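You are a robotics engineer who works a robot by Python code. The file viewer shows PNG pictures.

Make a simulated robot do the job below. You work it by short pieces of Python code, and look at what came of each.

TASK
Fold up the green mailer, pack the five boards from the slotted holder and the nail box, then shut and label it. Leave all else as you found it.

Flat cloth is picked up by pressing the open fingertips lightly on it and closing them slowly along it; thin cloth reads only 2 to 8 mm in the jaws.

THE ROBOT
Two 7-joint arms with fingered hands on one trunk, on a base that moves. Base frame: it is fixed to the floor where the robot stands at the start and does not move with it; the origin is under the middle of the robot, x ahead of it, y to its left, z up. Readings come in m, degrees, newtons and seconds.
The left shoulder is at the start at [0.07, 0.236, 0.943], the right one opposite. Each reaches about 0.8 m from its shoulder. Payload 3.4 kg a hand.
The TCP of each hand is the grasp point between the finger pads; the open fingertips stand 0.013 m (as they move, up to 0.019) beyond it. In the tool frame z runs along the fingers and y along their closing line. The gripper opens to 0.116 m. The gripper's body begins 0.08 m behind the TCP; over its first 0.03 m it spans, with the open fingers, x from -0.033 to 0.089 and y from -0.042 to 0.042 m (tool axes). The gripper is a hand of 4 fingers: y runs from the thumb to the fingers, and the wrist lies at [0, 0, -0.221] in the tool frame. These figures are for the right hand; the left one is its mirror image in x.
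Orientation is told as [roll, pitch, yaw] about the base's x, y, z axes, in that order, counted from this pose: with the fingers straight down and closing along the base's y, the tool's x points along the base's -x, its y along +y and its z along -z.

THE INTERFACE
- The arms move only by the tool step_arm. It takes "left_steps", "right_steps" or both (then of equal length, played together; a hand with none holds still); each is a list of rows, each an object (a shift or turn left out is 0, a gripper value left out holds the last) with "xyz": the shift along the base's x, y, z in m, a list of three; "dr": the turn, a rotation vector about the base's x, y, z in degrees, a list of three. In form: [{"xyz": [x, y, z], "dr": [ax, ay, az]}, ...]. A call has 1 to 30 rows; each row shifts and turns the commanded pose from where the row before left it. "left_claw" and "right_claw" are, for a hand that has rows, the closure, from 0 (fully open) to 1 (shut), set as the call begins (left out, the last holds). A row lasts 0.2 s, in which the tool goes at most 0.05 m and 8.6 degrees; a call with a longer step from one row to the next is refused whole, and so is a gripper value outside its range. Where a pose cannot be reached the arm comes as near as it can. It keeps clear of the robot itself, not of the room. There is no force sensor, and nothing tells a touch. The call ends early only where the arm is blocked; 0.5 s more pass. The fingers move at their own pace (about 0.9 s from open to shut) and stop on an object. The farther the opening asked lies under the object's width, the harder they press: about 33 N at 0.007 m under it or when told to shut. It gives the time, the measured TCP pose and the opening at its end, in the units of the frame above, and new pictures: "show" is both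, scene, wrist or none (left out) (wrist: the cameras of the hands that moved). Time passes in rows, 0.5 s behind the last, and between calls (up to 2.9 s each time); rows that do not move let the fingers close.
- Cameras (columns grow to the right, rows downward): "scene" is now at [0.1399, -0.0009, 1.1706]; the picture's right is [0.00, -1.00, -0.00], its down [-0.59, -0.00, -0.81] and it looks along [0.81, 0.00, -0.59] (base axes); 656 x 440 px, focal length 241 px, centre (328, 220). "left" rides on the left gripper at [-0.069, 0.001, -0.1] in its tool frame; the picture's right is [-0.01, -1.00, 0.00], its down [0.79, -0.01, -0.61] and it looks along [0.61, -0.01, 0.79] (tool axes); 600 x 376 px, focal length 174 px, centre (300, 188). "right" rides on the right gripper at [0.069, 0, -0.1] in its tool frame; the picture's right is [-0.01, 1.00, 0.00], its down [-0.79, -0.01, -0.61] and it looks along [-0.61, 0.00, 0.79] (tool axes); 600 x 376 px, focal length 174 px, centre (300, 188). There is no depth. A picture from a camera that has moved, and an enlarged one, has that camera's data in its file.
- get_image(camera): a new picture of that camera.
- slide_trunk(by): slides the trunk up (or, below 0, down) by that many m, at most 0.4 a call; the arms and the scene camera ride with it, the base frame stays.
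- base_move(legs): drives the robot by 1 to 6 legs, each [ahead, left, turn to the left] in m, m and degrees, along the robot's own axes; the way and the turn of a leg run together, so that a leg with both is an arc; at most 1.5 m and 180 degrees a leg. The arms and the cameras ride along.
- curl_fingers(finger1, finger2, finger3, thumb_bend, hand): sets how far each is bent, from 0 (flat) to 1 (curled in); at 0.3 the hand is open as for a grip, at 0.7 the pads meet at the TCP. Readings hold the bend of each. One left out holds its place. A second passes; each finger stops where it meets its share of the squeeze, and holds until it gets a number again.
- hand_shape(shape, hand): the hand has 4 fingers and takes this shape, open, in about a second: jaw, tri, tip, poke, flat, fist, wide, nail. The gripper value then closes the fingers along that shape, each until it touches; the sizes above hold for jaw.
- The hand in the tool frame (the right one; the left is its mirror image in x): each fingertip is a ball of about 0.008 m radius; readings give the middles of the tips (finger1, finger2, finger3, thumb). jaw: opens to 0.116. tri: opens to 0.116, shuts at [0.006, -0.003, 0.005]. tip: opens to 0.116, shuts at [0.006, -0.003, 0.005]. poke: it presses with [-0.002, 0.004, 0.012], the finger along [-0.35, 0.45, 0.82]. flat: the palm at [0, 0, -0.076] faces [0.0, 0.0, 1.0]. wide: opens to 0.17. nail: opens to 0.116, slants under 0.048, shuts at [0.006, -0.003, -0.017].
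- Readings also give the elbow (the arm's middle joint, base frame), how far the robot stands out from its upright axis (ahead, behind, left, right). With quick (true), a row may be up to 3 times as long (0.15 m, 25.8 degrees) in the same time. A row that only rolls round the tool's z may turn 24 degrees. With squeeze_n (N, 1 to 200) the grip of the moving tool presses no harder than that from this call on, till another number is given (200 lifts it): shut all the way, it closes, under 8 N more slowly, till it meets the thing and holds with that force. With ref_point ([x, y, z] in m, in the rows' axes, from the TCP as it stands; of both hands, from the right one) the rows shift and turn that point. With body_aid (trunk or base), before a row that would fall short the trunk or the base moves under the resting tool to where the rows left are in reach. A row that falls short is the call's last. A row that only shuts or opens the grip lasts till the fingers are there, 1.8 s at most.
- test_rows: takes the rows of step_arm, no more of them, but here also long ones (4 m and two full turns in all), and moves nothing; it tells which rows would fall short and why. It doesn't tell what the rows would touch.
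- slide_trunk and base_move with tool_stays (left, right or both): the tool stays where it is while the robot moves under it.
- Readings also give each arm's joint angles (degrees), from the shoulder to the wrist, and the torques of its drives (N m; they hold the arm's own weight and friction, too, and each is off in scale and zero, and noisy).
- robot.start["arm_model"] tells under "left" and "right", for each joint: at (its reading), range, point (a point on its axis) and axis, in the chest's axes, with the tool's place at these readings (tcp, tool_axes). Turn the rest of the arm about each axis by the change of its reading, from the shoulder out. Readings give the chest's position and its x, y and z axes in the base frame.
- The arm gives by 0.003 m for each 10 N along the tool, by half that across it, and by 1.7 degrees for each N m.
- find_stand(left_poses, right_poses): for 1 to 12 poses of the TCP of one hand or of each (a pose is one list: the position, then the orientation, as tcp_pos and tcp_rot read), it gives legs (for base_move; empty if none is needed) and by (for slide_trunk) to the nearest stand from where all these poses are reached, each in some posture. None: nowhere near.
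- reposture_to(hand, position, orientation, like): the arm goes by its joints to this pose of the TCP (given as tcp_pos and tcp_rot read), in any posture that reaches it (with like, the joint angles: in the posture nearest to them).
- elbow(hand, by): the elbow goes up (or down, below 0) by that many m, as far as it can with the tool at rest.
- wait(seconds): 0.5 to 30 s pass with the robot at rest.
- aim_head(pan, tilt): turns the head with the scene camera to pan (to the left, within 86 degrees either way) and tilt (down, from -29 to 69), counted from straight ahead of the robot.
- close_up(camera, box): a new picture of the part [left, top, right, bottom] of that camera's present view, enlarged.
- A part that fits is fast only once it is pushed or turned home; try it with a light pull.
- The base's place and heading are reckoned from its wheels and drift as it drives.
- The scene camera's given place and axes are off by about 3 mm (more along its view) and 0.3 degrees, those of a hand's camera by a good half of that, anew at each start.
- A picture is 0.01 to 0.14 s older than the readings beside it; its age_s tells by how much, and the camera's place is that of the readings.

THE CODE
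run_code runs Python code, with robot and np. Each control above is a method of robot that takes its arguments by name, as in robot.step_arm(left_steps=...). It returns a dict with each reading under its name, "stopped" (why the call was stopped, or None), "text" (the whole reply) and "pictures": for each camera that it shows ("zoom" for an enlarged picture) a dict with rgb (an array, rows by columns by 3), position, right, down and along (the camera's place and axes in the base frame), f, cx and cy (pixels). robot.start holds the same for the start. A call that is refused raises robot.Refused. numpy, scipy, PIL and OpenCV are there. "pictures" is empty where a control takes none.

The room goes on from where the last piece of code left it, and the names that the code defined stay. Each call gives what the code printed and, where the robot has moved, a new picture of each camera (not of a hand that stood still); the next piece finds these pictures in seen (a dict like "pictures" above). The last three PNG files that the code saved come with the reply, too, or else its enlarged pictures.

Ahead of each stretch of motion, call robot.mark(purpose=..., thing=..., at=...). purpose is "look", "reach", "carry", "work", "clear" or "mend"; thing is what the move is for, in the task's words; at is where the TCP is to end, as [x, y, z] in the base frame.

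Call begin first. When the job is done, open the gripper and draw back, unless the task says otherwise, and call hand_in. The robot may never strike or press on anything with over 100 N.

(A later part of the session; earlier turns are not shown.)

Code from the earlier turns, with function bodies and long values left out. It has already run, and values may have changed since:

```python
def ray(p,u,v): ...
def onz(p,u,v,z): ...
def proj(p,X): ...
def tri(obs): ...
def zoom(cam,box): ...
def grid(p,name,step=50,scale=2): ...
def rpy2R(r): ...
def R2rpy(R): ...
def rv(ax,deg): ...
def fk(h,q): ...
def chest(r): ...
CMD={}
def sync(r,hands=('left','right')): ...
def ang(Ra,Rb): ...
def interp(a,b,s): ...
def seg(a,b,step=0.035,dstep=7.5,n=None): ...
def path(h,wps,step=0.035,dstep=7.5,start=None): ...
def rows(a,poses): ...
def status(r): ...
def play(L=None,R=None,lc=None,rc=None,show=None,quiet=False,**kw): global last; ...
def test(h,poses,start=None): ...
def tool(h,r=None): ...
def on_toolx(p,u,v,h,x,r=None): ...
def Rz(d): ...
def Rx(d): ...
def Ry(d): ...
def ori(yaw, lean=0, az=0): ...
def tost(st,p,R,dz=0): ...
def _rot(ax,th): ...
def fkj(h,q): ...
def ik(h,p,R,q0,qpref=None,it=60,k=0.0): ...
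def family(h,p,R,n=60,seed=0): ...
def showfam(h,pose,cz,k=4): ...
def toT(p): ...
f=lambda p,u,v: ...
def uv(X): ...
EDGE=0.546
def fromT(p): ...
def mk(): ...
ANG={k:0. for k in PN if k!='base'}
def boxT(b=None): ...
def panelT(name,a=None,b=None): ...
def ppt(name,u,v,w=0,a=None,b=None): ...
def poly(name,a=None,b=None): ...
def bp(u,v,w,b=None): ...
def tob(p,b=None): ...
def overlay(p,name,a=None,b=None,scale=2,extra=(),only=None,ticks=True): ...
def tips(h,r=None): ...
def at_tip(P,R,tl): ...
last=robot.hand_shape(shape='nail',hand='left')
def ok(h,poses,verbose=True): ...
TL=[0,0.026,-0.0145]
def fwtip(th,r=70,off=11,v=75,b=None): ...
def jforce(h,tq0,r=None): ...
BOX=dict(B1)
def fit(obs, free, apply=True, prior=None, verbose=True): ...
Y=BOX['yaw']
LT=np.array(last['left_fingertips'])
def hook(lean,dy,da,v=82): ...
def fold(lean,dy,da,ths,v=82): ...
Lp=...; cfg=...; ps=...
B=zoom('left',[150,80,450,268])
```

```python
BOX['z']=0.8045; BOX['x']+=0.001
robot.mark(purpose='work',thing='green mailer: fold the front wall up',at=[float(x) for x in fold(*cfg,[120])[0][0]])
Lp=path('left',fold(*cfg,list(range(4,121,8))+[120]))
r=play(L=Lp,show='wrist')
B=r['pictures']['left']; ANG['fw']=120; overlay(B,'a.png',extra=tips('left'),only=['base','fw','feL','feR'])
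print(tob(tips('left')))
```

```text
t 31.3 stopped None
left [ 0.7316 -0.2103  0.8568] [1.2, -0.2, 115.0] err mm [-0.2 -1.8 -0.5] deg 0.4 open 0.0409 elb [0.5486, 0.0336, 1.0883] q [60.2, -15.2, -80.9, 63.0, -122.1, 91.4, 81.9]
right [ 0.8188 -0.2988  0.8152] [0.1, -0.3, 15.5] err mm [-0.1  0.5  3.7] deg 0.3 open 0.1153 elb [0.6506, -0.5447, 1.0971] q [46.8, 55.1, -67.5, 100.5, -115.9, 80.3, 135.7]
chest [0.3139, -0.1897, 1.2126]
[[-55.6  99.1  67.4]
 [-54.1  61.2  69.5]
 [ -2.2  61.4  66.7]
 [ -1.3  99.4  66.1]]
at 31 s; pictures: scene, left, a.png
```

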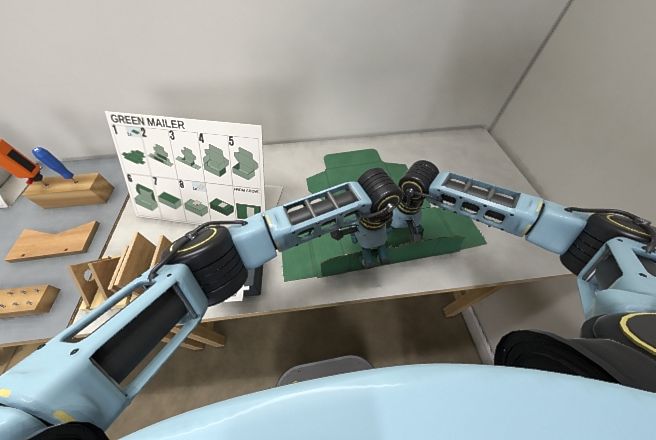

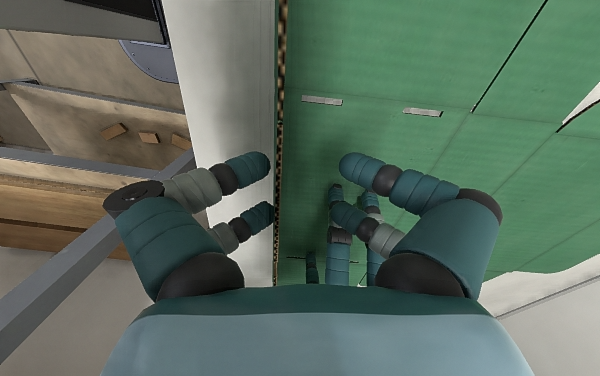

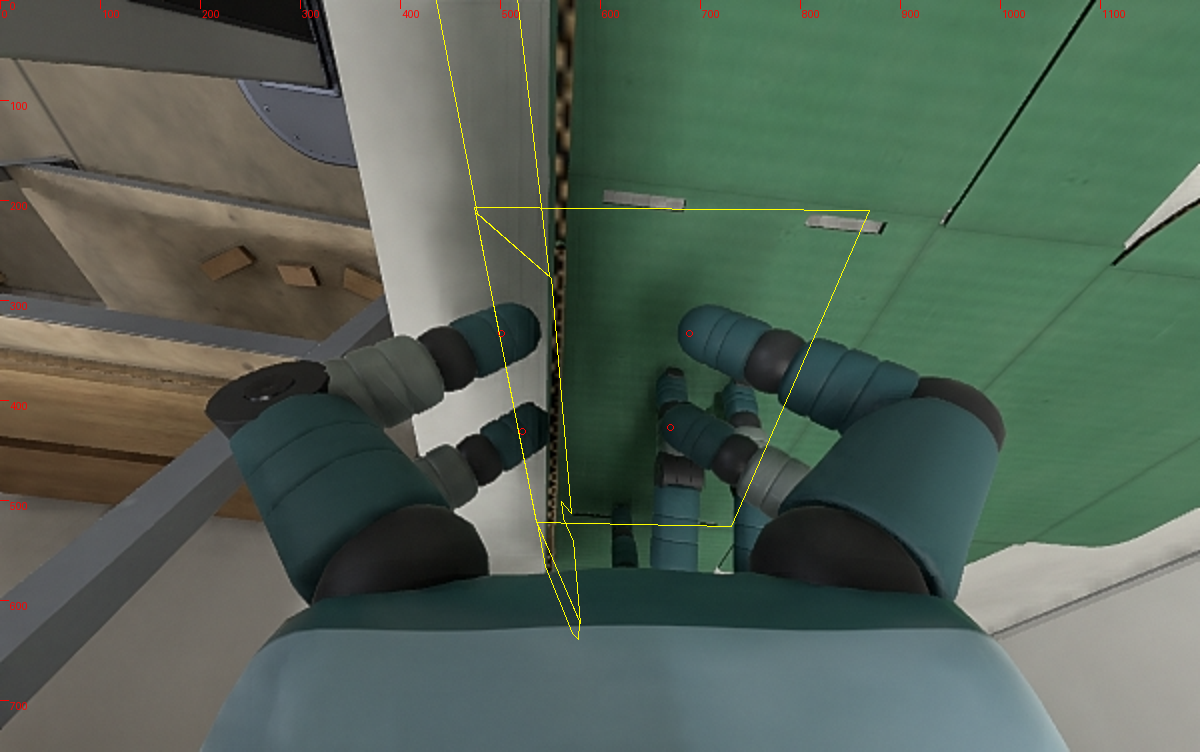

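```python
A=zoom('scene',[270,140,495,310]); grid(A,'a.png')
B2=robot.get_image(camera='right')['pictures']['right']; grid(B2,'b.png')
print(last['right_joint torques'],last['left_joint torques'],last['right_fingertips'])
```

```text
[7.32, 3.66, 3.8, 1.64, 0.27, 0.15, -0.13] [13.01, -3.2, 4.07, 3.6, -0.66, -0.15, 0.11] [[0.0187, 0.065, 0.0052], [-0.0185, 0.0657, 0.0048], [-0.0185, -0.0666, 0.0042], [0.0186, -0.0643, 0.0051]]
at 31 s; pictures: a.png, b.png
```

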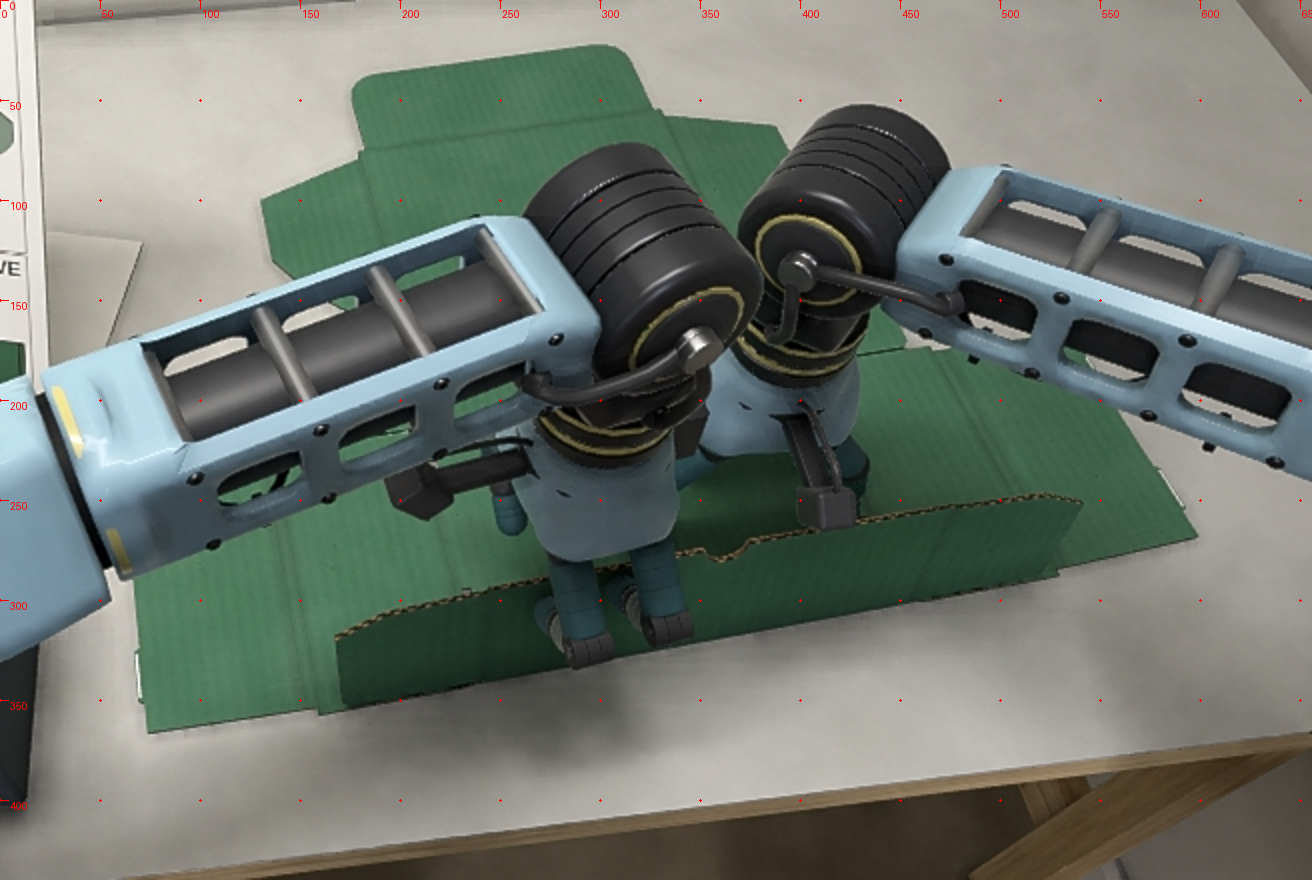

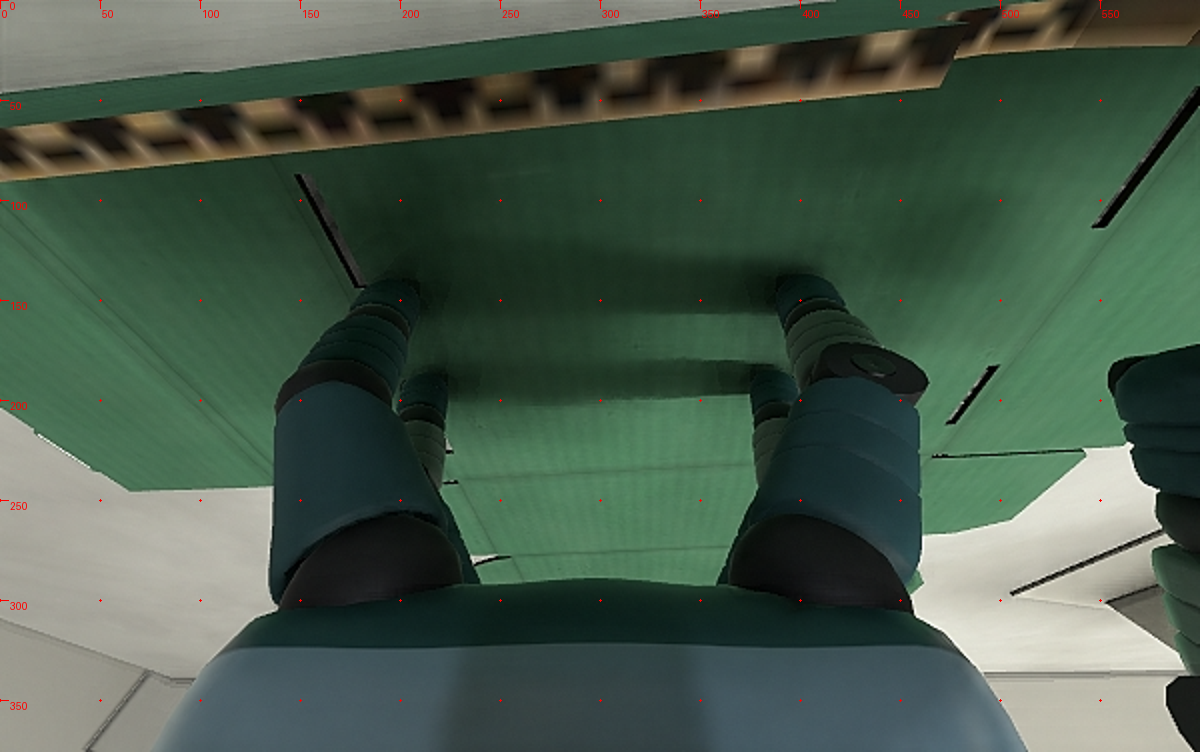

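```python
fit([(B2,'base',80,117,932,456),(B2,'base',80,-117,457,482),(B2,'lid',162,-110,510,556),(B2,'iwR',73,-290.5,130,490)],['x','y','yaw'],apply=False)
fit([(B,'base',80,117,943,223),(B,'lid',162,110,1113,264)],['x','y','yaw'],apply=False)
ANG['fw']=92
fit([(A,'iwR',-73,-290.5,1197,537),(A,'iwL',-73,290.5,147,732),(A,'flL',282,181,261,201),(A,'lid',315,-110,661,110),(A,'owL',-80,203.5,319,714),(A,'owR',-80,-203.5,1058,574),(A,'feL',-143,191,335,636),(A,'feR',-143,-191,1082,503),(A,'fw',-161.5,117,462,589),(A,'fw',-161.5,-12,750,538)],['x','y','yaw','fw','feL','feR'])
print(tob(tips('left')),tob(tips('right')))
print(jforce('right',[8.51, 2.01, 4.3, 1.02, -0.04, -0.16, -0.04]))
overlay(A,'a.png'); overlay(B,'b.png',only=['base','fw','feL','feR'])
```

```text
{'x': 0.8033, 'y': -0.2639, 'yaw': 19.7} res mm [1.2 1.1 0.8 1.4]
{'x': 0.8073, 'y': -0.2562, 'yaw': 19.1} res mm [0.4 0.5]
{'x': 0.8098, 'y': -0.2655, 'yaw': 19.6, 'fw': 99.8, 'feL': 0.7, 'feR': -0.7} res mm [ 2.2  0.9  1.8  2.6  1.1  1.7  1.1  2.5 13.2  1.3]
[[-83.6  94.1  67.4]
 [-78.4  56.5  69.5]
 [-26.7  61.7  66.7]
 [-29.5  99.6  66.1]] [[ -16.7   31.8    5.5]
 [  20.5   29.9    6.1]
 [  11.  -102.1    6.5]
 [ -25.8  -97.2    5.4]]
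[-3.7296 -3.2812  2.6005]
at 31 s; pictures: a.png, b.png
```

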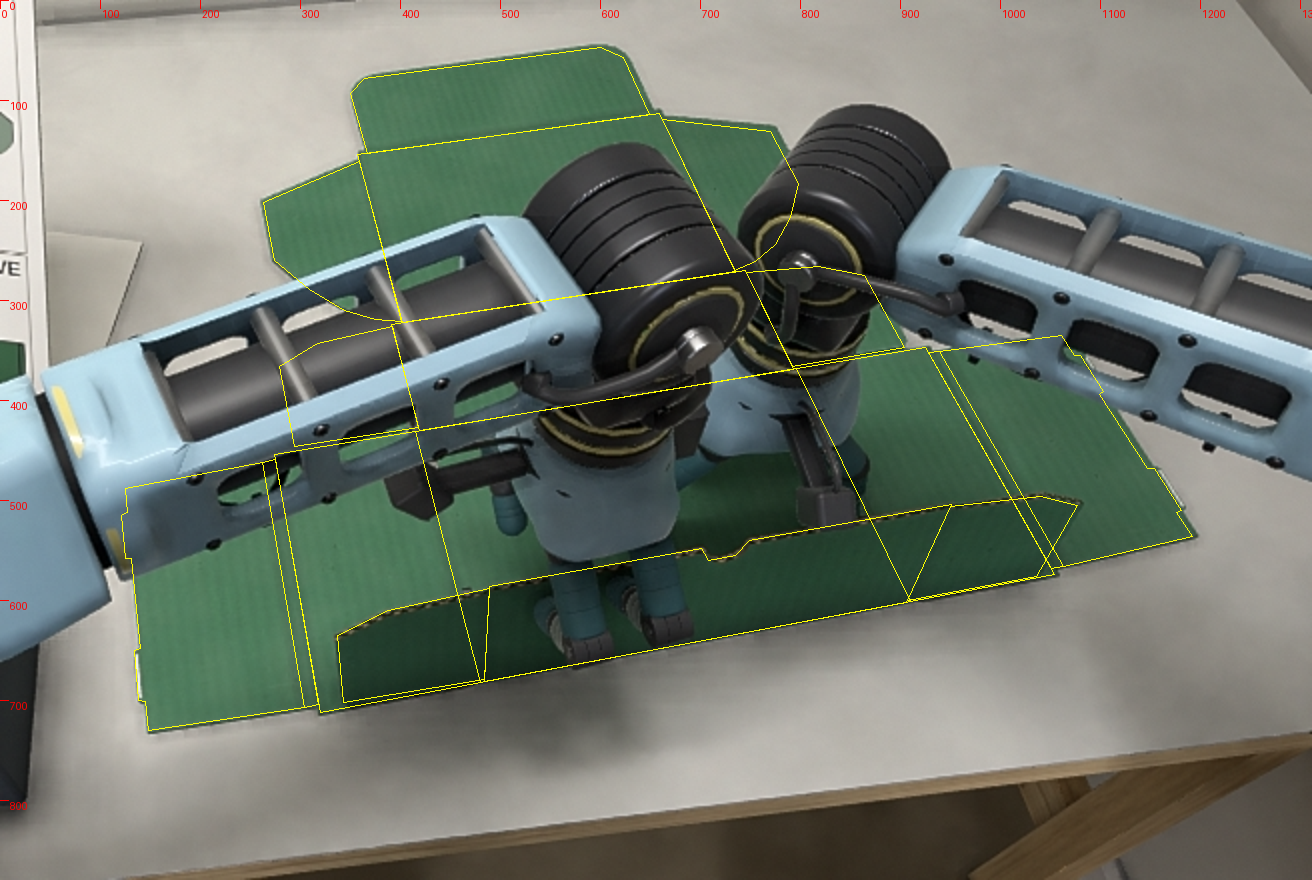

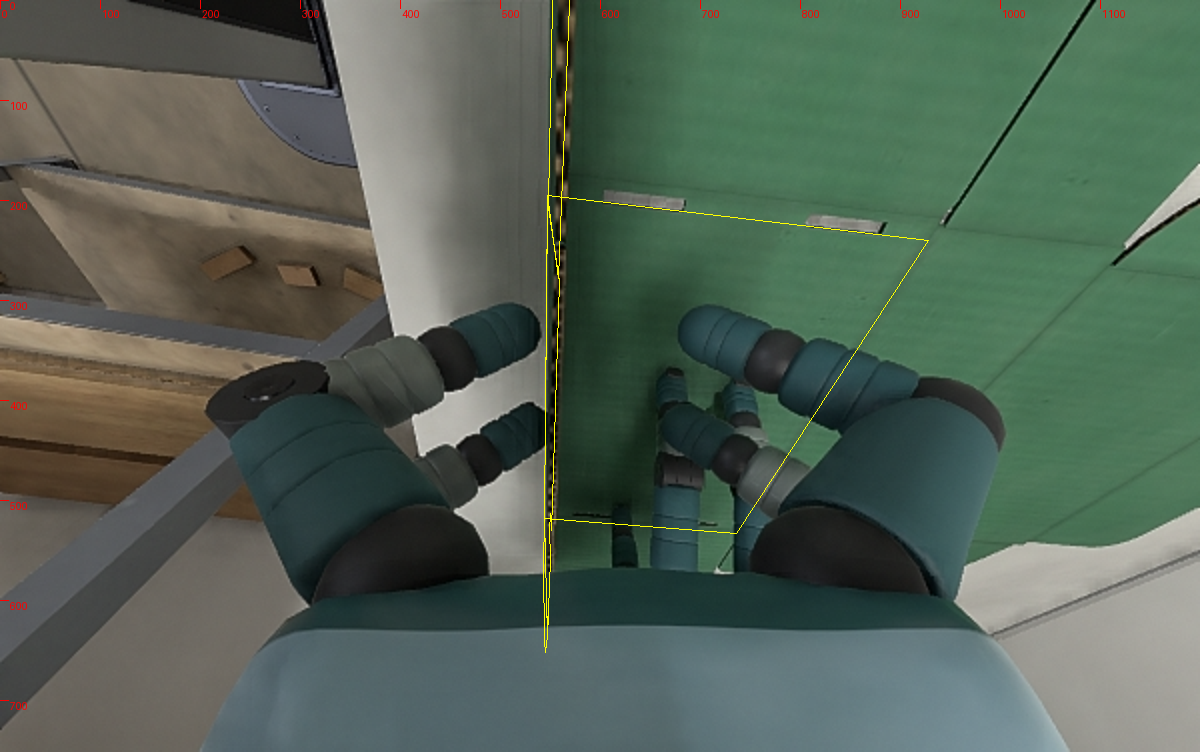

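```python
BOX.update(x=0.8075,y=-0.263,yaw=19.5); Y=BOX['yaw']; ANG.update(feL=0,feR=0)
tq0=last['right_joint torques']
robot.mark(purpose='work',thing='green mailer: crease the front wall',at=[float(x) for x in fwtip(120,r=70,v=80)])
r=play(R=[(CMD['right'][0]-[0,0,0.004],CMD['right'][1])],quiet=True)
print('dF',jforce('right',tq0),r['right_tcp_pos'],r['right_fingertips'])
def lf_(th,lean=0): return at_tip(fwtip(th,r=68,v=80),ori(Y+90,lean,Y+180),TL)
r=play(L=path('left',[lf_(th) for th in (104,109,114,118,122)]),show='both')
Bq=r['pictures']['left']; Aq=zoom('scene',[270,140,495,310]); print(tob(tips('left')))
r=play(L=path('left',[lf_(th) for th in (112,100,88,78)]),show='wrist')
B=r['pictures']['left']; A=zoom('scene',[270,140,495,310])
ANG['fw']=122; overlay(Aq,'a.png',only=['base','fw','feL','feR','iwL','iwR'])
ANG['fw']=90; overlay(A,'b.png',only=['base','fw','feL','feR','iwL','iwR']); overlay(B,'c.png',only=['base','fw','feL','feR'])
```

```text
dF [ 0.9622  1.9075 -9.6401] [0.8189, -0.2982, 0.8129] [[0.019, 0.0664, 0.0057], [-0.0187, 0.066, 0.0037], [-0.0185, -0.0666, 0.0042], [0.0187, -0.0663, 0.0053]]
t 33.6 stopped None
left [ 0.7526 -0.1971  0.8518] [0.2, -0.1, 109.7] err mm [-2.5 -0.4 -1.7] deg 0.3 open 0.0421 elb [0.5515, 0.033, 1.0974] q [61.9, -15.9, -81.3, 57.5, -121.4, 88.7, 73.0]
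right [ 0.8189 -0.2982  0.8126] [0.1, -0.3, 15.5] err mm [0.  1.1 5.1] deg 0.3 open 0.1155 elb [0.6506, -0.5447, 1.0971] q [46.8, 55.0, -67.5, 100.2, -116.0, 80.2, 135.5]
chest [0.3127, -0.1916, 1.2123]
[[-57.   98.8  61.9]
 [-56.   60.5  62.7]
 [ -3.2  61.4  62.2]
 [ -2.6  99.4  61.5]]
t 35.7 stopped None
left [ 0.7051 -0.2151  0.8528] [0.1, 0.0, 109.6] err mm [-1.3 -1.2 -1.4] deg 0.1 open 0.0421 elb [0.5449, 0.0455, 1.0811] q [59.1, -12.5, -83.8, 71.2, -122.7, 91.7, 82.7]
right [ 0.819  -0.2985  0.8126] [0.1, -0.3, 15.6] err mm [0.1 0.8 5.1] deg 0.4 open 0.1145 elb [0.6506, -0.5447, 1.0971] q [46.7, 55.2, -67.4, 100.3, -115.9, 80.0, 135.4]
chest [0.313, -0.1915, 1.2123]
at 36 s; pictures: scene, left, a.png, b.png, c.png
```

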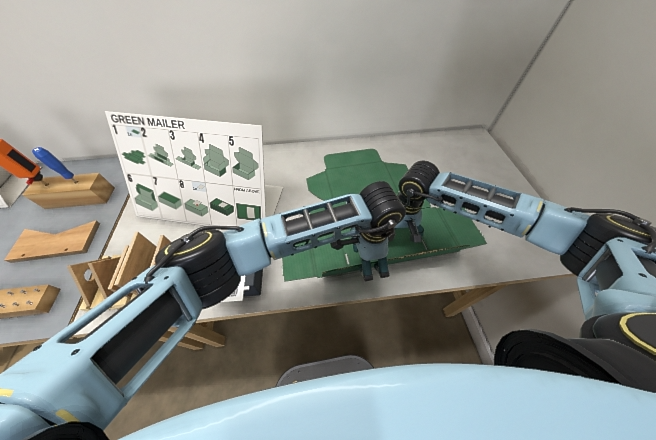

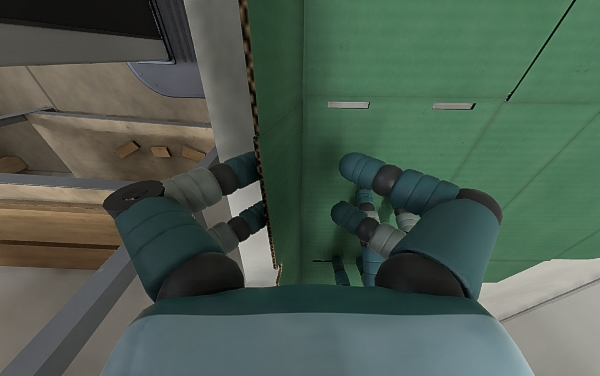

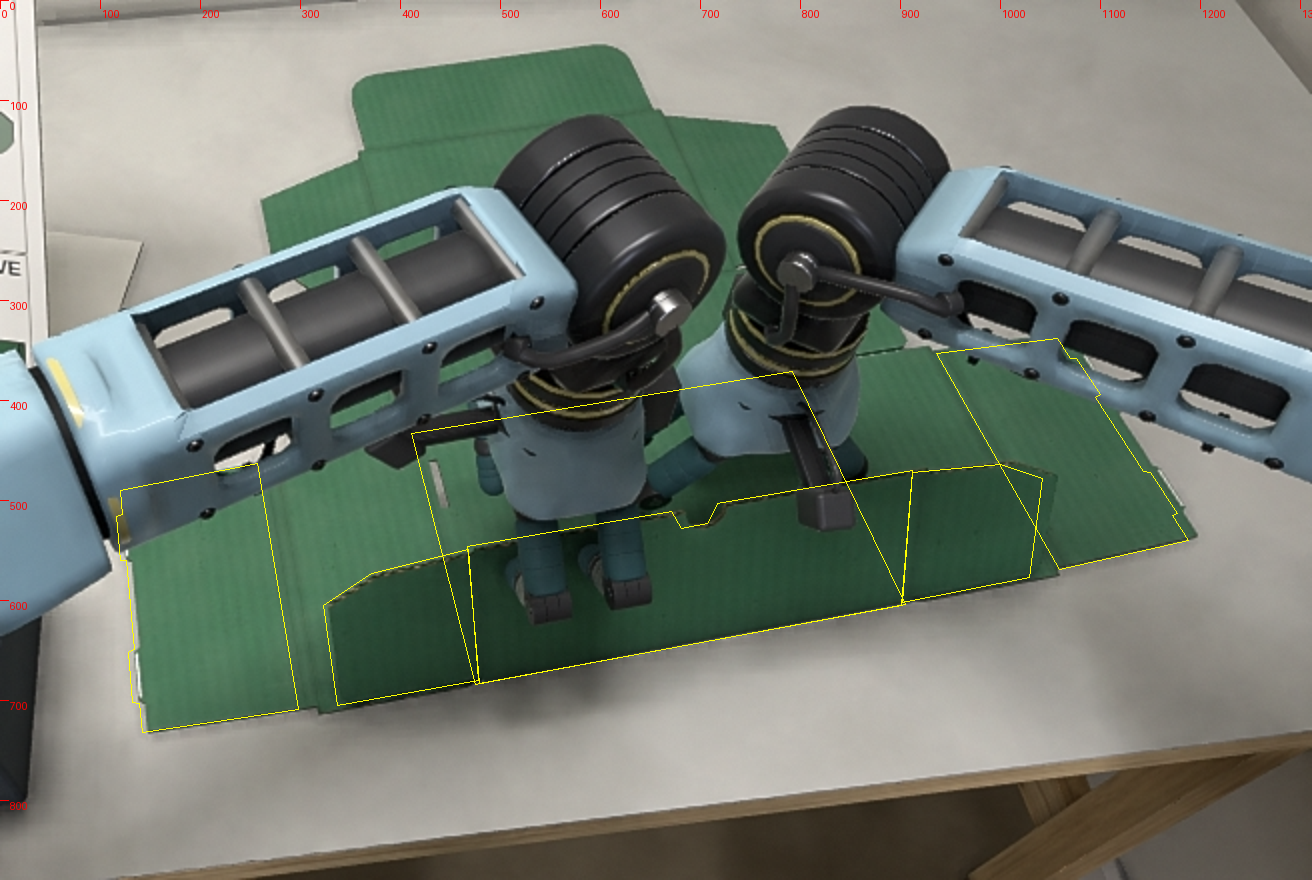

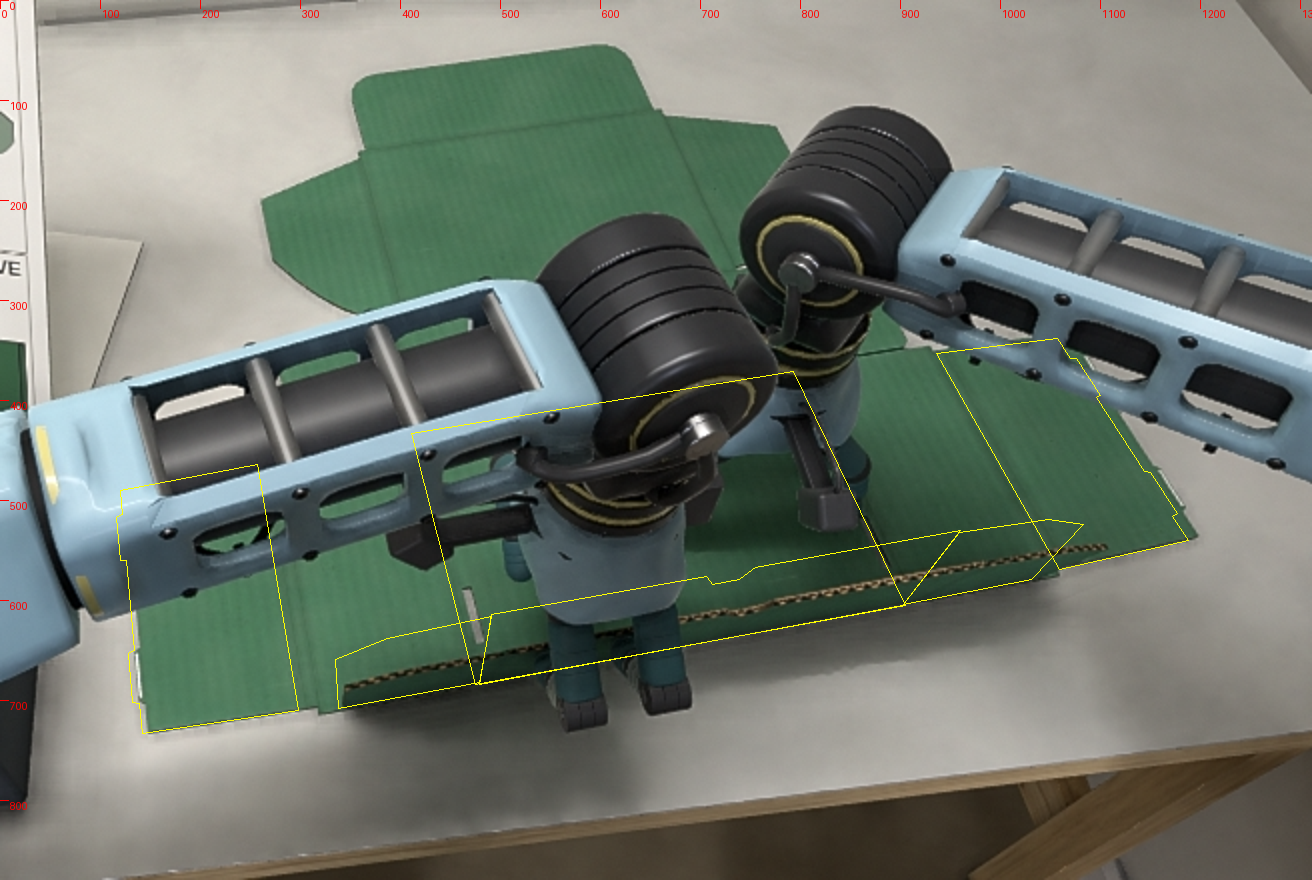

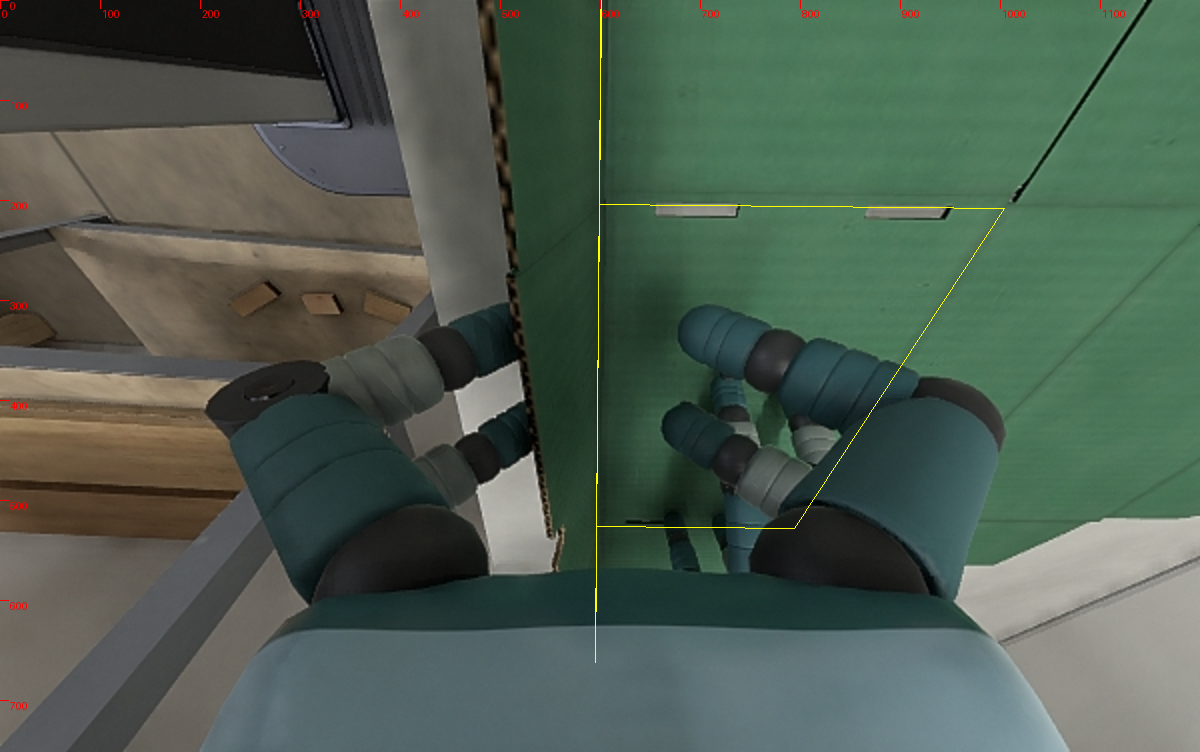

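```python
robot.mark(purpose='work',thing='green mailer: let the front wall spring back',at=[float(x) for x in lf_(50)[0]])
r=play(L=path('left',[lf_(th,(78-th)*0.4) for th in (69,59,50)]),show='wrist')
B=r['pictures']['left']; A=zoom('scene',[270,140,495,310])
ANG['fw']=65; overlay(A,'b.png',only=['base','fw','feL','feR','iwL','iwR']); overlay(B,'c.png',only=['base','fw','feL','feR'])
```

```text
t 36.8 stopped None
left [ 0.6832 -0.2227  0.8419] [-11.3, 0.1, 109.7] err mm [ 0.3 -0.5  1.6] deg 0.2 open 0.0421 elb [0.5403, 0.0537, 1.0726] q [57.8, -11.0, -91.9, 82.4, -133.3, 91.0, 94.9]
right [ 0.8189 -0.2982  0.8126] [0.1, -0.3, 15.6] err mm [0.  1.1 5.1] deg 0.4 open 0.1159 elb [0.6506, -0.5447, 1.0971] q [46.7, 55.1, -67.5, 100.4, -116.1, 80.1, 135.6]
chest [0.3129, -0.1913, 1.2123]
at 37 s; pictures: scene, left, b.png, c.png
```

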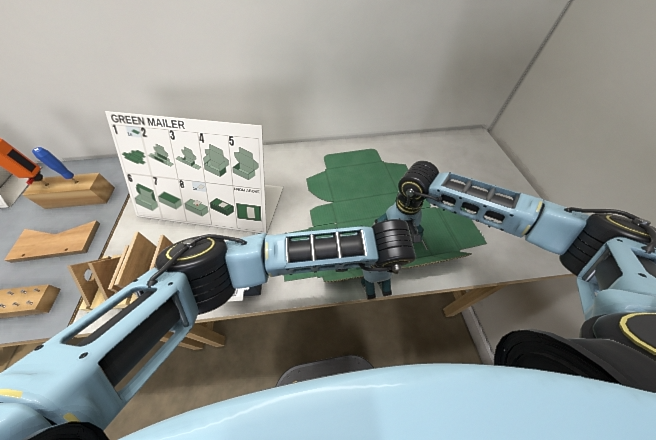

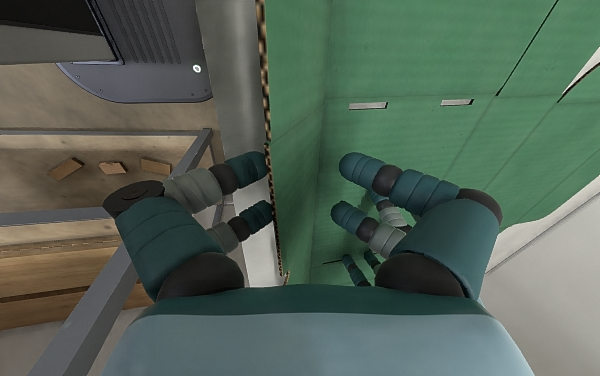

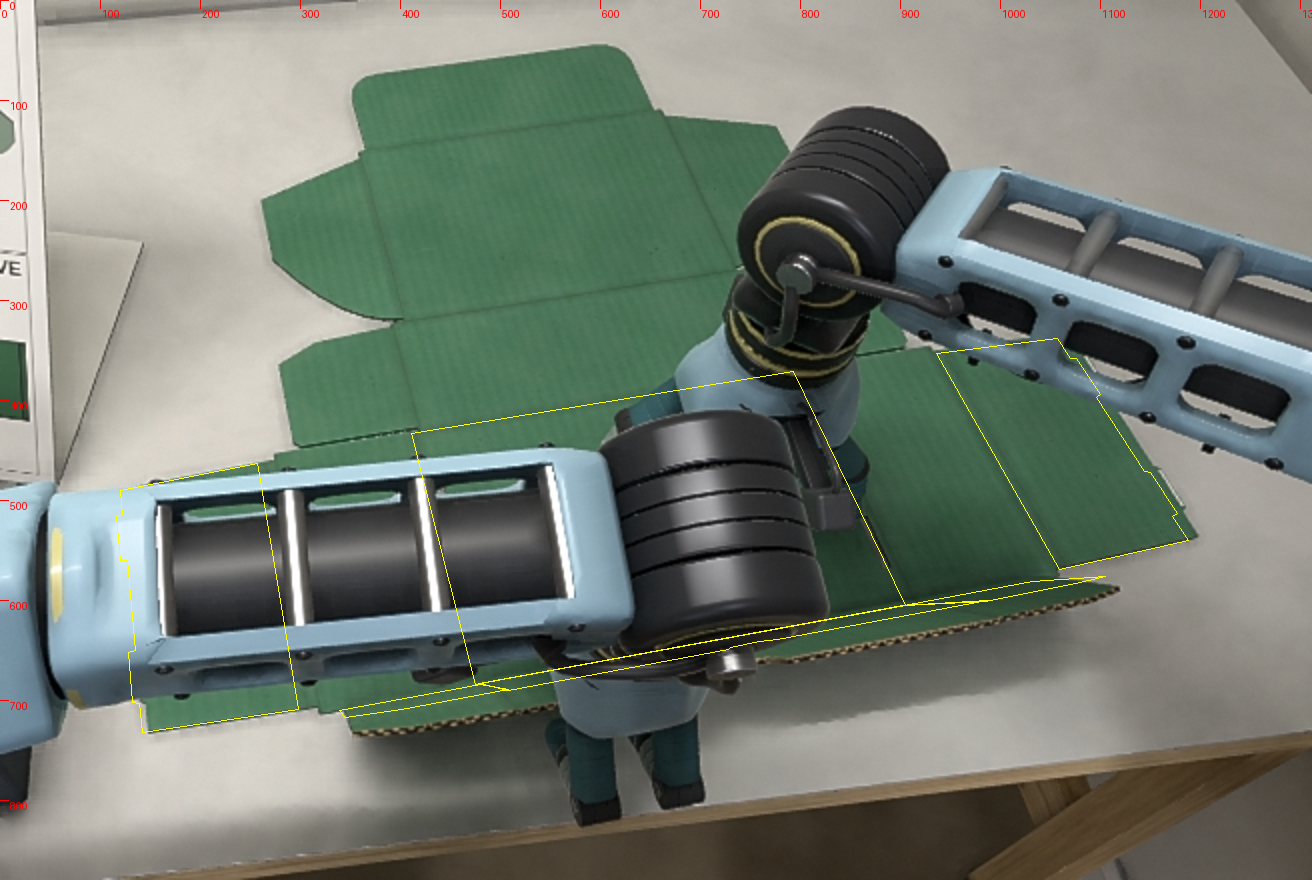

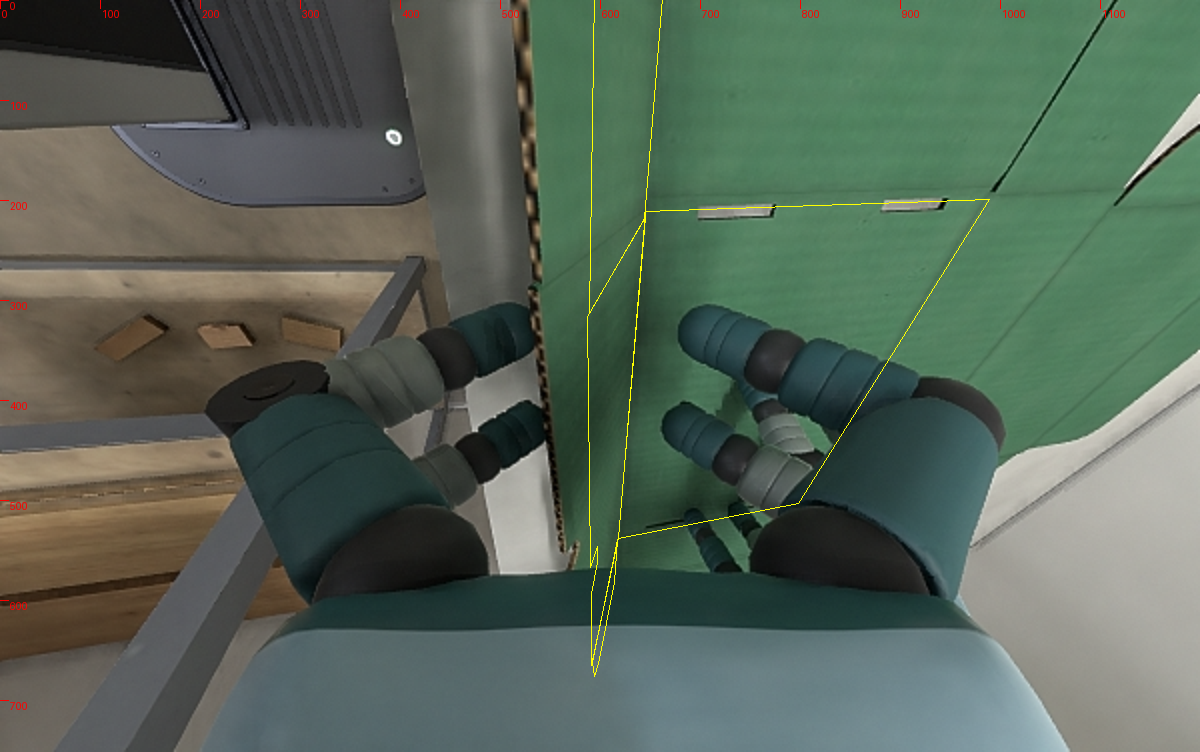

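```python
Z=zoom('left',[230,120,330,250]); grid(Z,'a.png')
fit([(B,'fw',-161.5,117,540,288),(B,'fw',-161.5,12,566,551)],['fw'])
fit([(A,'feL',-143,191,353,731),(A,'feR',-143,-191,1118,587)],['fw'],apply=False)
R_,t_=panelT('fw'); print(np.round((tips('left')-t_)@R_*1000,1))
```

```text
{'fw': 57.3} res mm [4.1 2.6]
{'fw': 59.5} res mm [2.3 4.3]
[[-147.7   97.9  -19.9]
 [-148.1   59.6  -18.7]
 [-128.6   60.5   30.3]
 [-127.7   98.5   30.7]]
at 37 s; pictures: a.png
```

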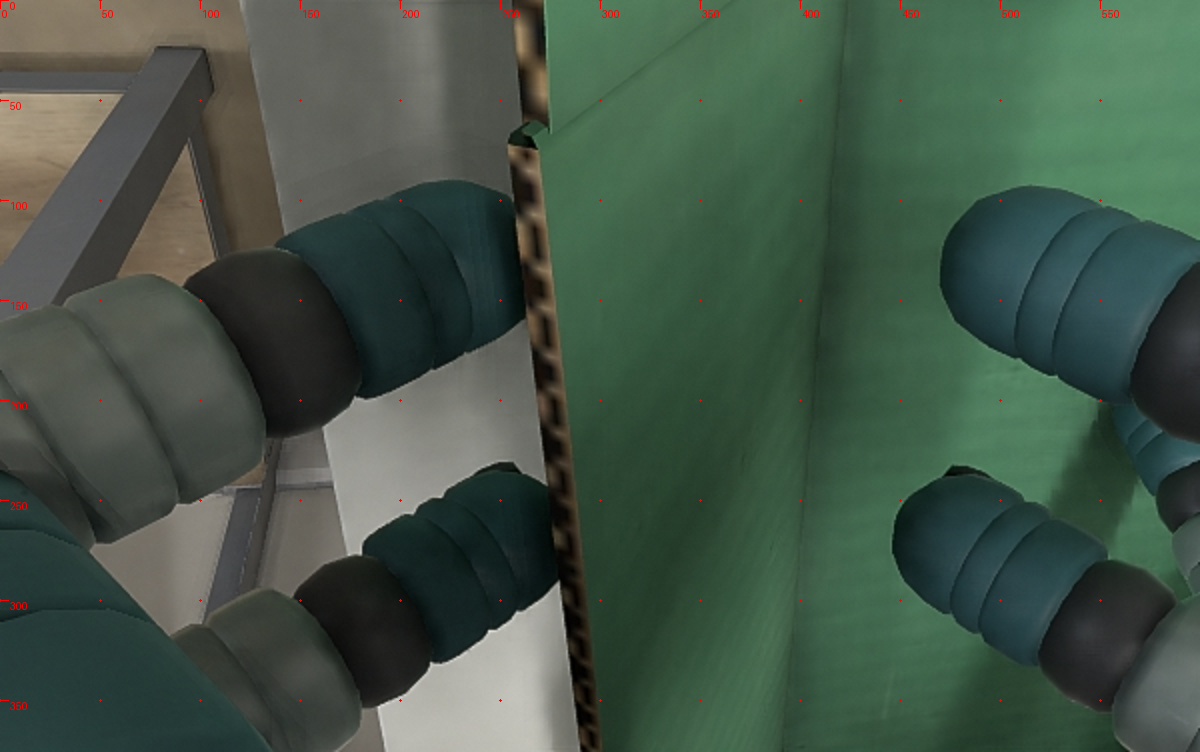

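```python
BOX.update(x=0.8085,y=-0.262,yaw=19.3); Y=BOX['yaw']
ZH=0.8075
p0=CMD['right'][0].copy(); p1=bp(48,-40,0)
Rp=[(np.r_[p0[:2],0.822],CMD['right'][1]),(np.r_[(p0[:2]+p1[:2])/2,0.824],ori(17.5)),(np.r_[p1[:2],0.822],ori(Y)),(np.r_[p1[:2],0.814],ori(Y)),(np.r_[p1[:2],ZH],ori(Y))]
def lf_(th,lean=0,v=86,r=68): return at_tip(fwtip(th,r=r,v=v),ori(Y+90,lean,Y+180),TL)
Lp=path('left',[lf_(62,7),lf_(72,3)]+[lf_(th) for th in (82,92,102,112,122,131,139,146,151,155)])
def ok2(L,R):
    n=max(len(L),len(R)); L=L+[L[-1]]*(n-len(L)); R=R+[R[-1]]*(n-len(R))
    idx=np.unique(np.round(np.linspace(0,n-1,min(n,30))).astype(int))
    t=robot.test_rows(left_steps=rows(CMD['left'],[L[i] for i in idx]),right_steps=rows(CMD['right'],[R[i] for i in idx]))
    good=t['text'].startswith('every row')
    if not good: print([s[:260] for s in t['text'].split('\n') if 'fingertips' not in s])
    return good
L2=[CMD['left']]*len(Rp)+Lp
if ok2(L2,Rp):
    robot.mark(purpose='work',thing='green mailer: crease the front wall right over',at=[float(x) for x in Lp[-1][0]])
    r=play(L=L2,R=Rp,show='wrist')
    Bq=r['pictures']['left']; print(tob(tips('left')),tob(tips('right')))
    ANG['fw']=155; overlay(Bq,'a.png',only=['base','fw','feL','feR']); overlay(r['pictures']['right'],'b.png',only=['base','fw','feL','feR'])
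```

```text
t 40.8 stopped None
left [ 0.78   -0.1817  0.8344] [0.4, 0.4, 108.9] err mm [-2.9 -1.9  5.7] deg 0.7 open 0.0407 elb [0.5518, 0.0151, 1.1055] q [63.1, -19.7, -81.8, 43.7, -119.3, 83.2, 63.7]
right [ 0.8666 -0.2823  0.8141] [0.0, -0.4, 19.2] err mm [-0.4  1.6  6.6] deg 0.4 open 0.1157 elb [0.6692, -0.5096, 1.0923] q [51.1, 46.7, -67.1, 85.7, -115.3, 81.1, 124.9]
chest [0.3116, -0.1904, 1.2141]
[[-27.  104.5  46. ]
 [-25.9  66.4  45.8]
 [ 26.   66.   44.8]
 [ 27.1 104.   43.9]] [[  29.2   28.9    4.2]
 [  68.1   27.5    4.1]
 [  66.8 -106.     5.3]
 [  30.6 -104.     4.8]]
at 41 s; pictures: scene, right, left, a.png, b.png
```

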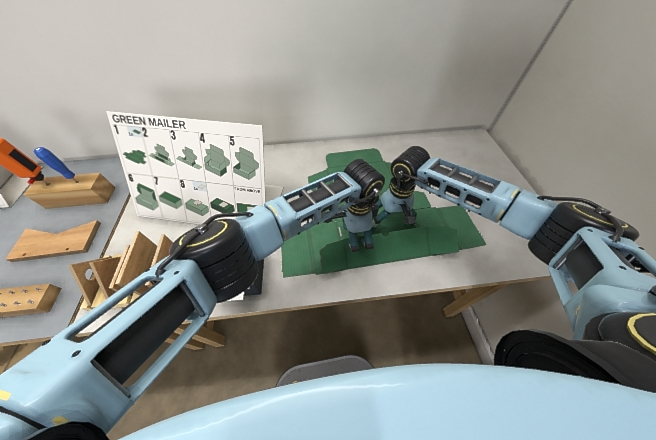

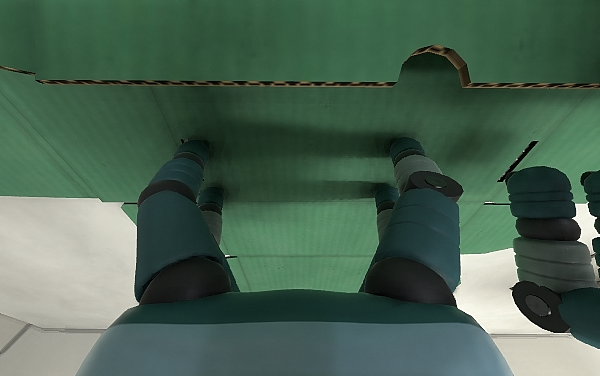

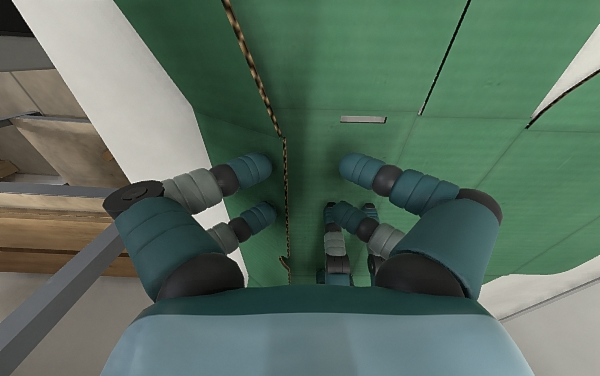

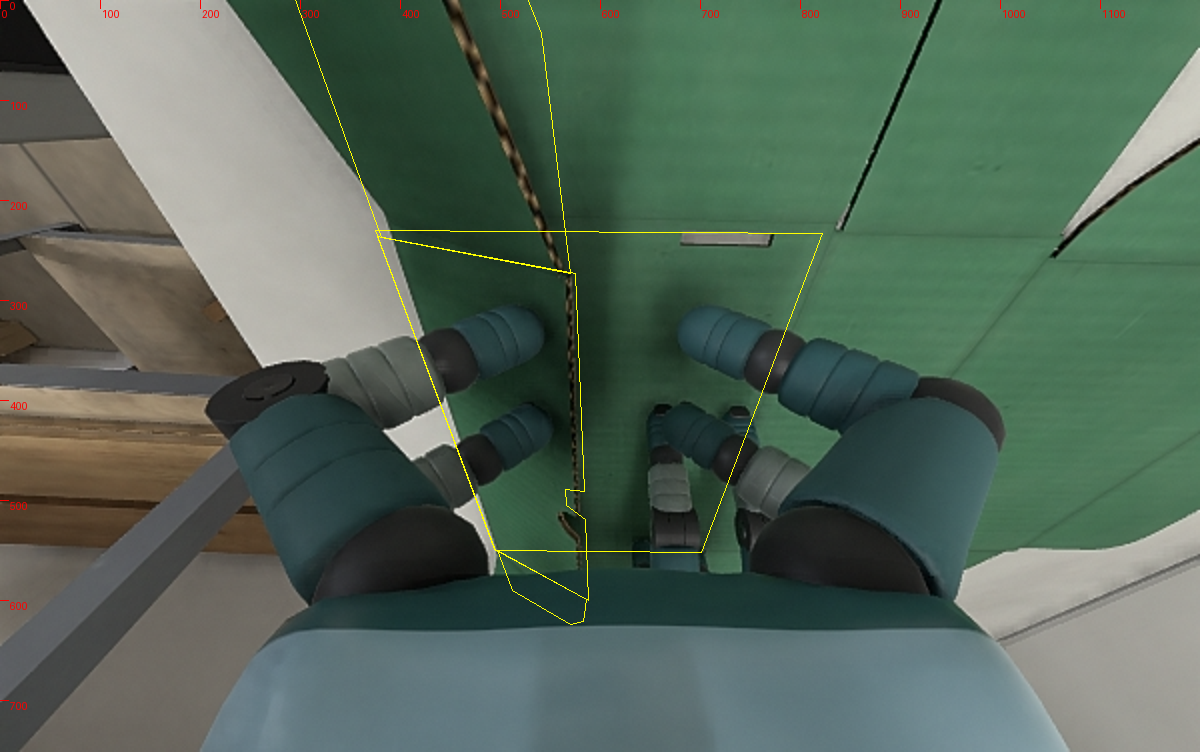

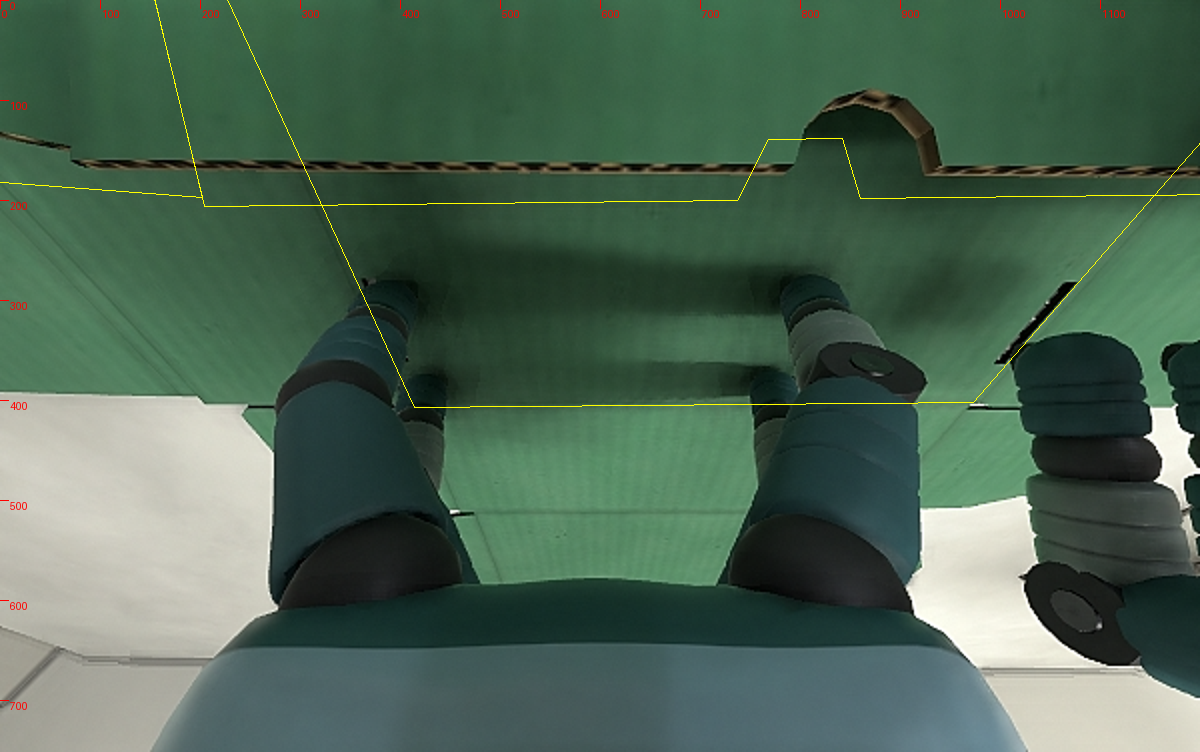

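```python
Br=r['pictures']['right']
A=zoom('scene',[270,170,495,300]); grid(A,'a.png')
fit([(Br,'fw',-161.5,-117,78,166),(Br,'fw',-161.5,-12,788,174),(Br,'fw',-161.5,12,930,177)],['fw'],apply=False)
fit([(Br,'fw',-161.5,-117,78,166),(Br,'fw',-161.5,-12,788,174),(Br,'fw',-161.5,12,930,177),(Br,'base',80,117,968,408),(Br,'lid',162,-110,473,514),(Br,'owR',80,-203.5,205,403)],['fw','x','y','yaw'],apply=False)
fit([(Bq,'fw',-161.5,117,572,272),(Bq,'base',80,117,838,230),(Bq,'lid',162,110,1052,257)],['fw','x','y','yaw'],apply=False)
print(last['left_joint torques'],last['left_fingertips'])
Z=zoom('left',[100,0,340,150]); grid(Z,'b.png')
```

```text
{'fw': 144.1} res mm [1.  2.5 2.3]
{'fw': 144.0, 'x': 0.8096, 'y': -0.2611, 'yaw': 18.1} res mm [1.3 1.3 0.9 2.2 1.1 1.9]
{'fw': 146.9, 'x': 0.8102, 'y': -0.2568, 'yaw': 18.3} res mm [0.1 0.4 0.4]
[12.57, 1.02, 1.98, -1.04, -2.14, -1.07, 0.09] [[-0.019, 0.0269, -0.016], [0.0191, 0.0255, -0.0156], [0.0191, -0.0264, -0.015], [-0.0189, -0.0272, -0.0143]]
at 41 s; pictures: a.png, b.png
```

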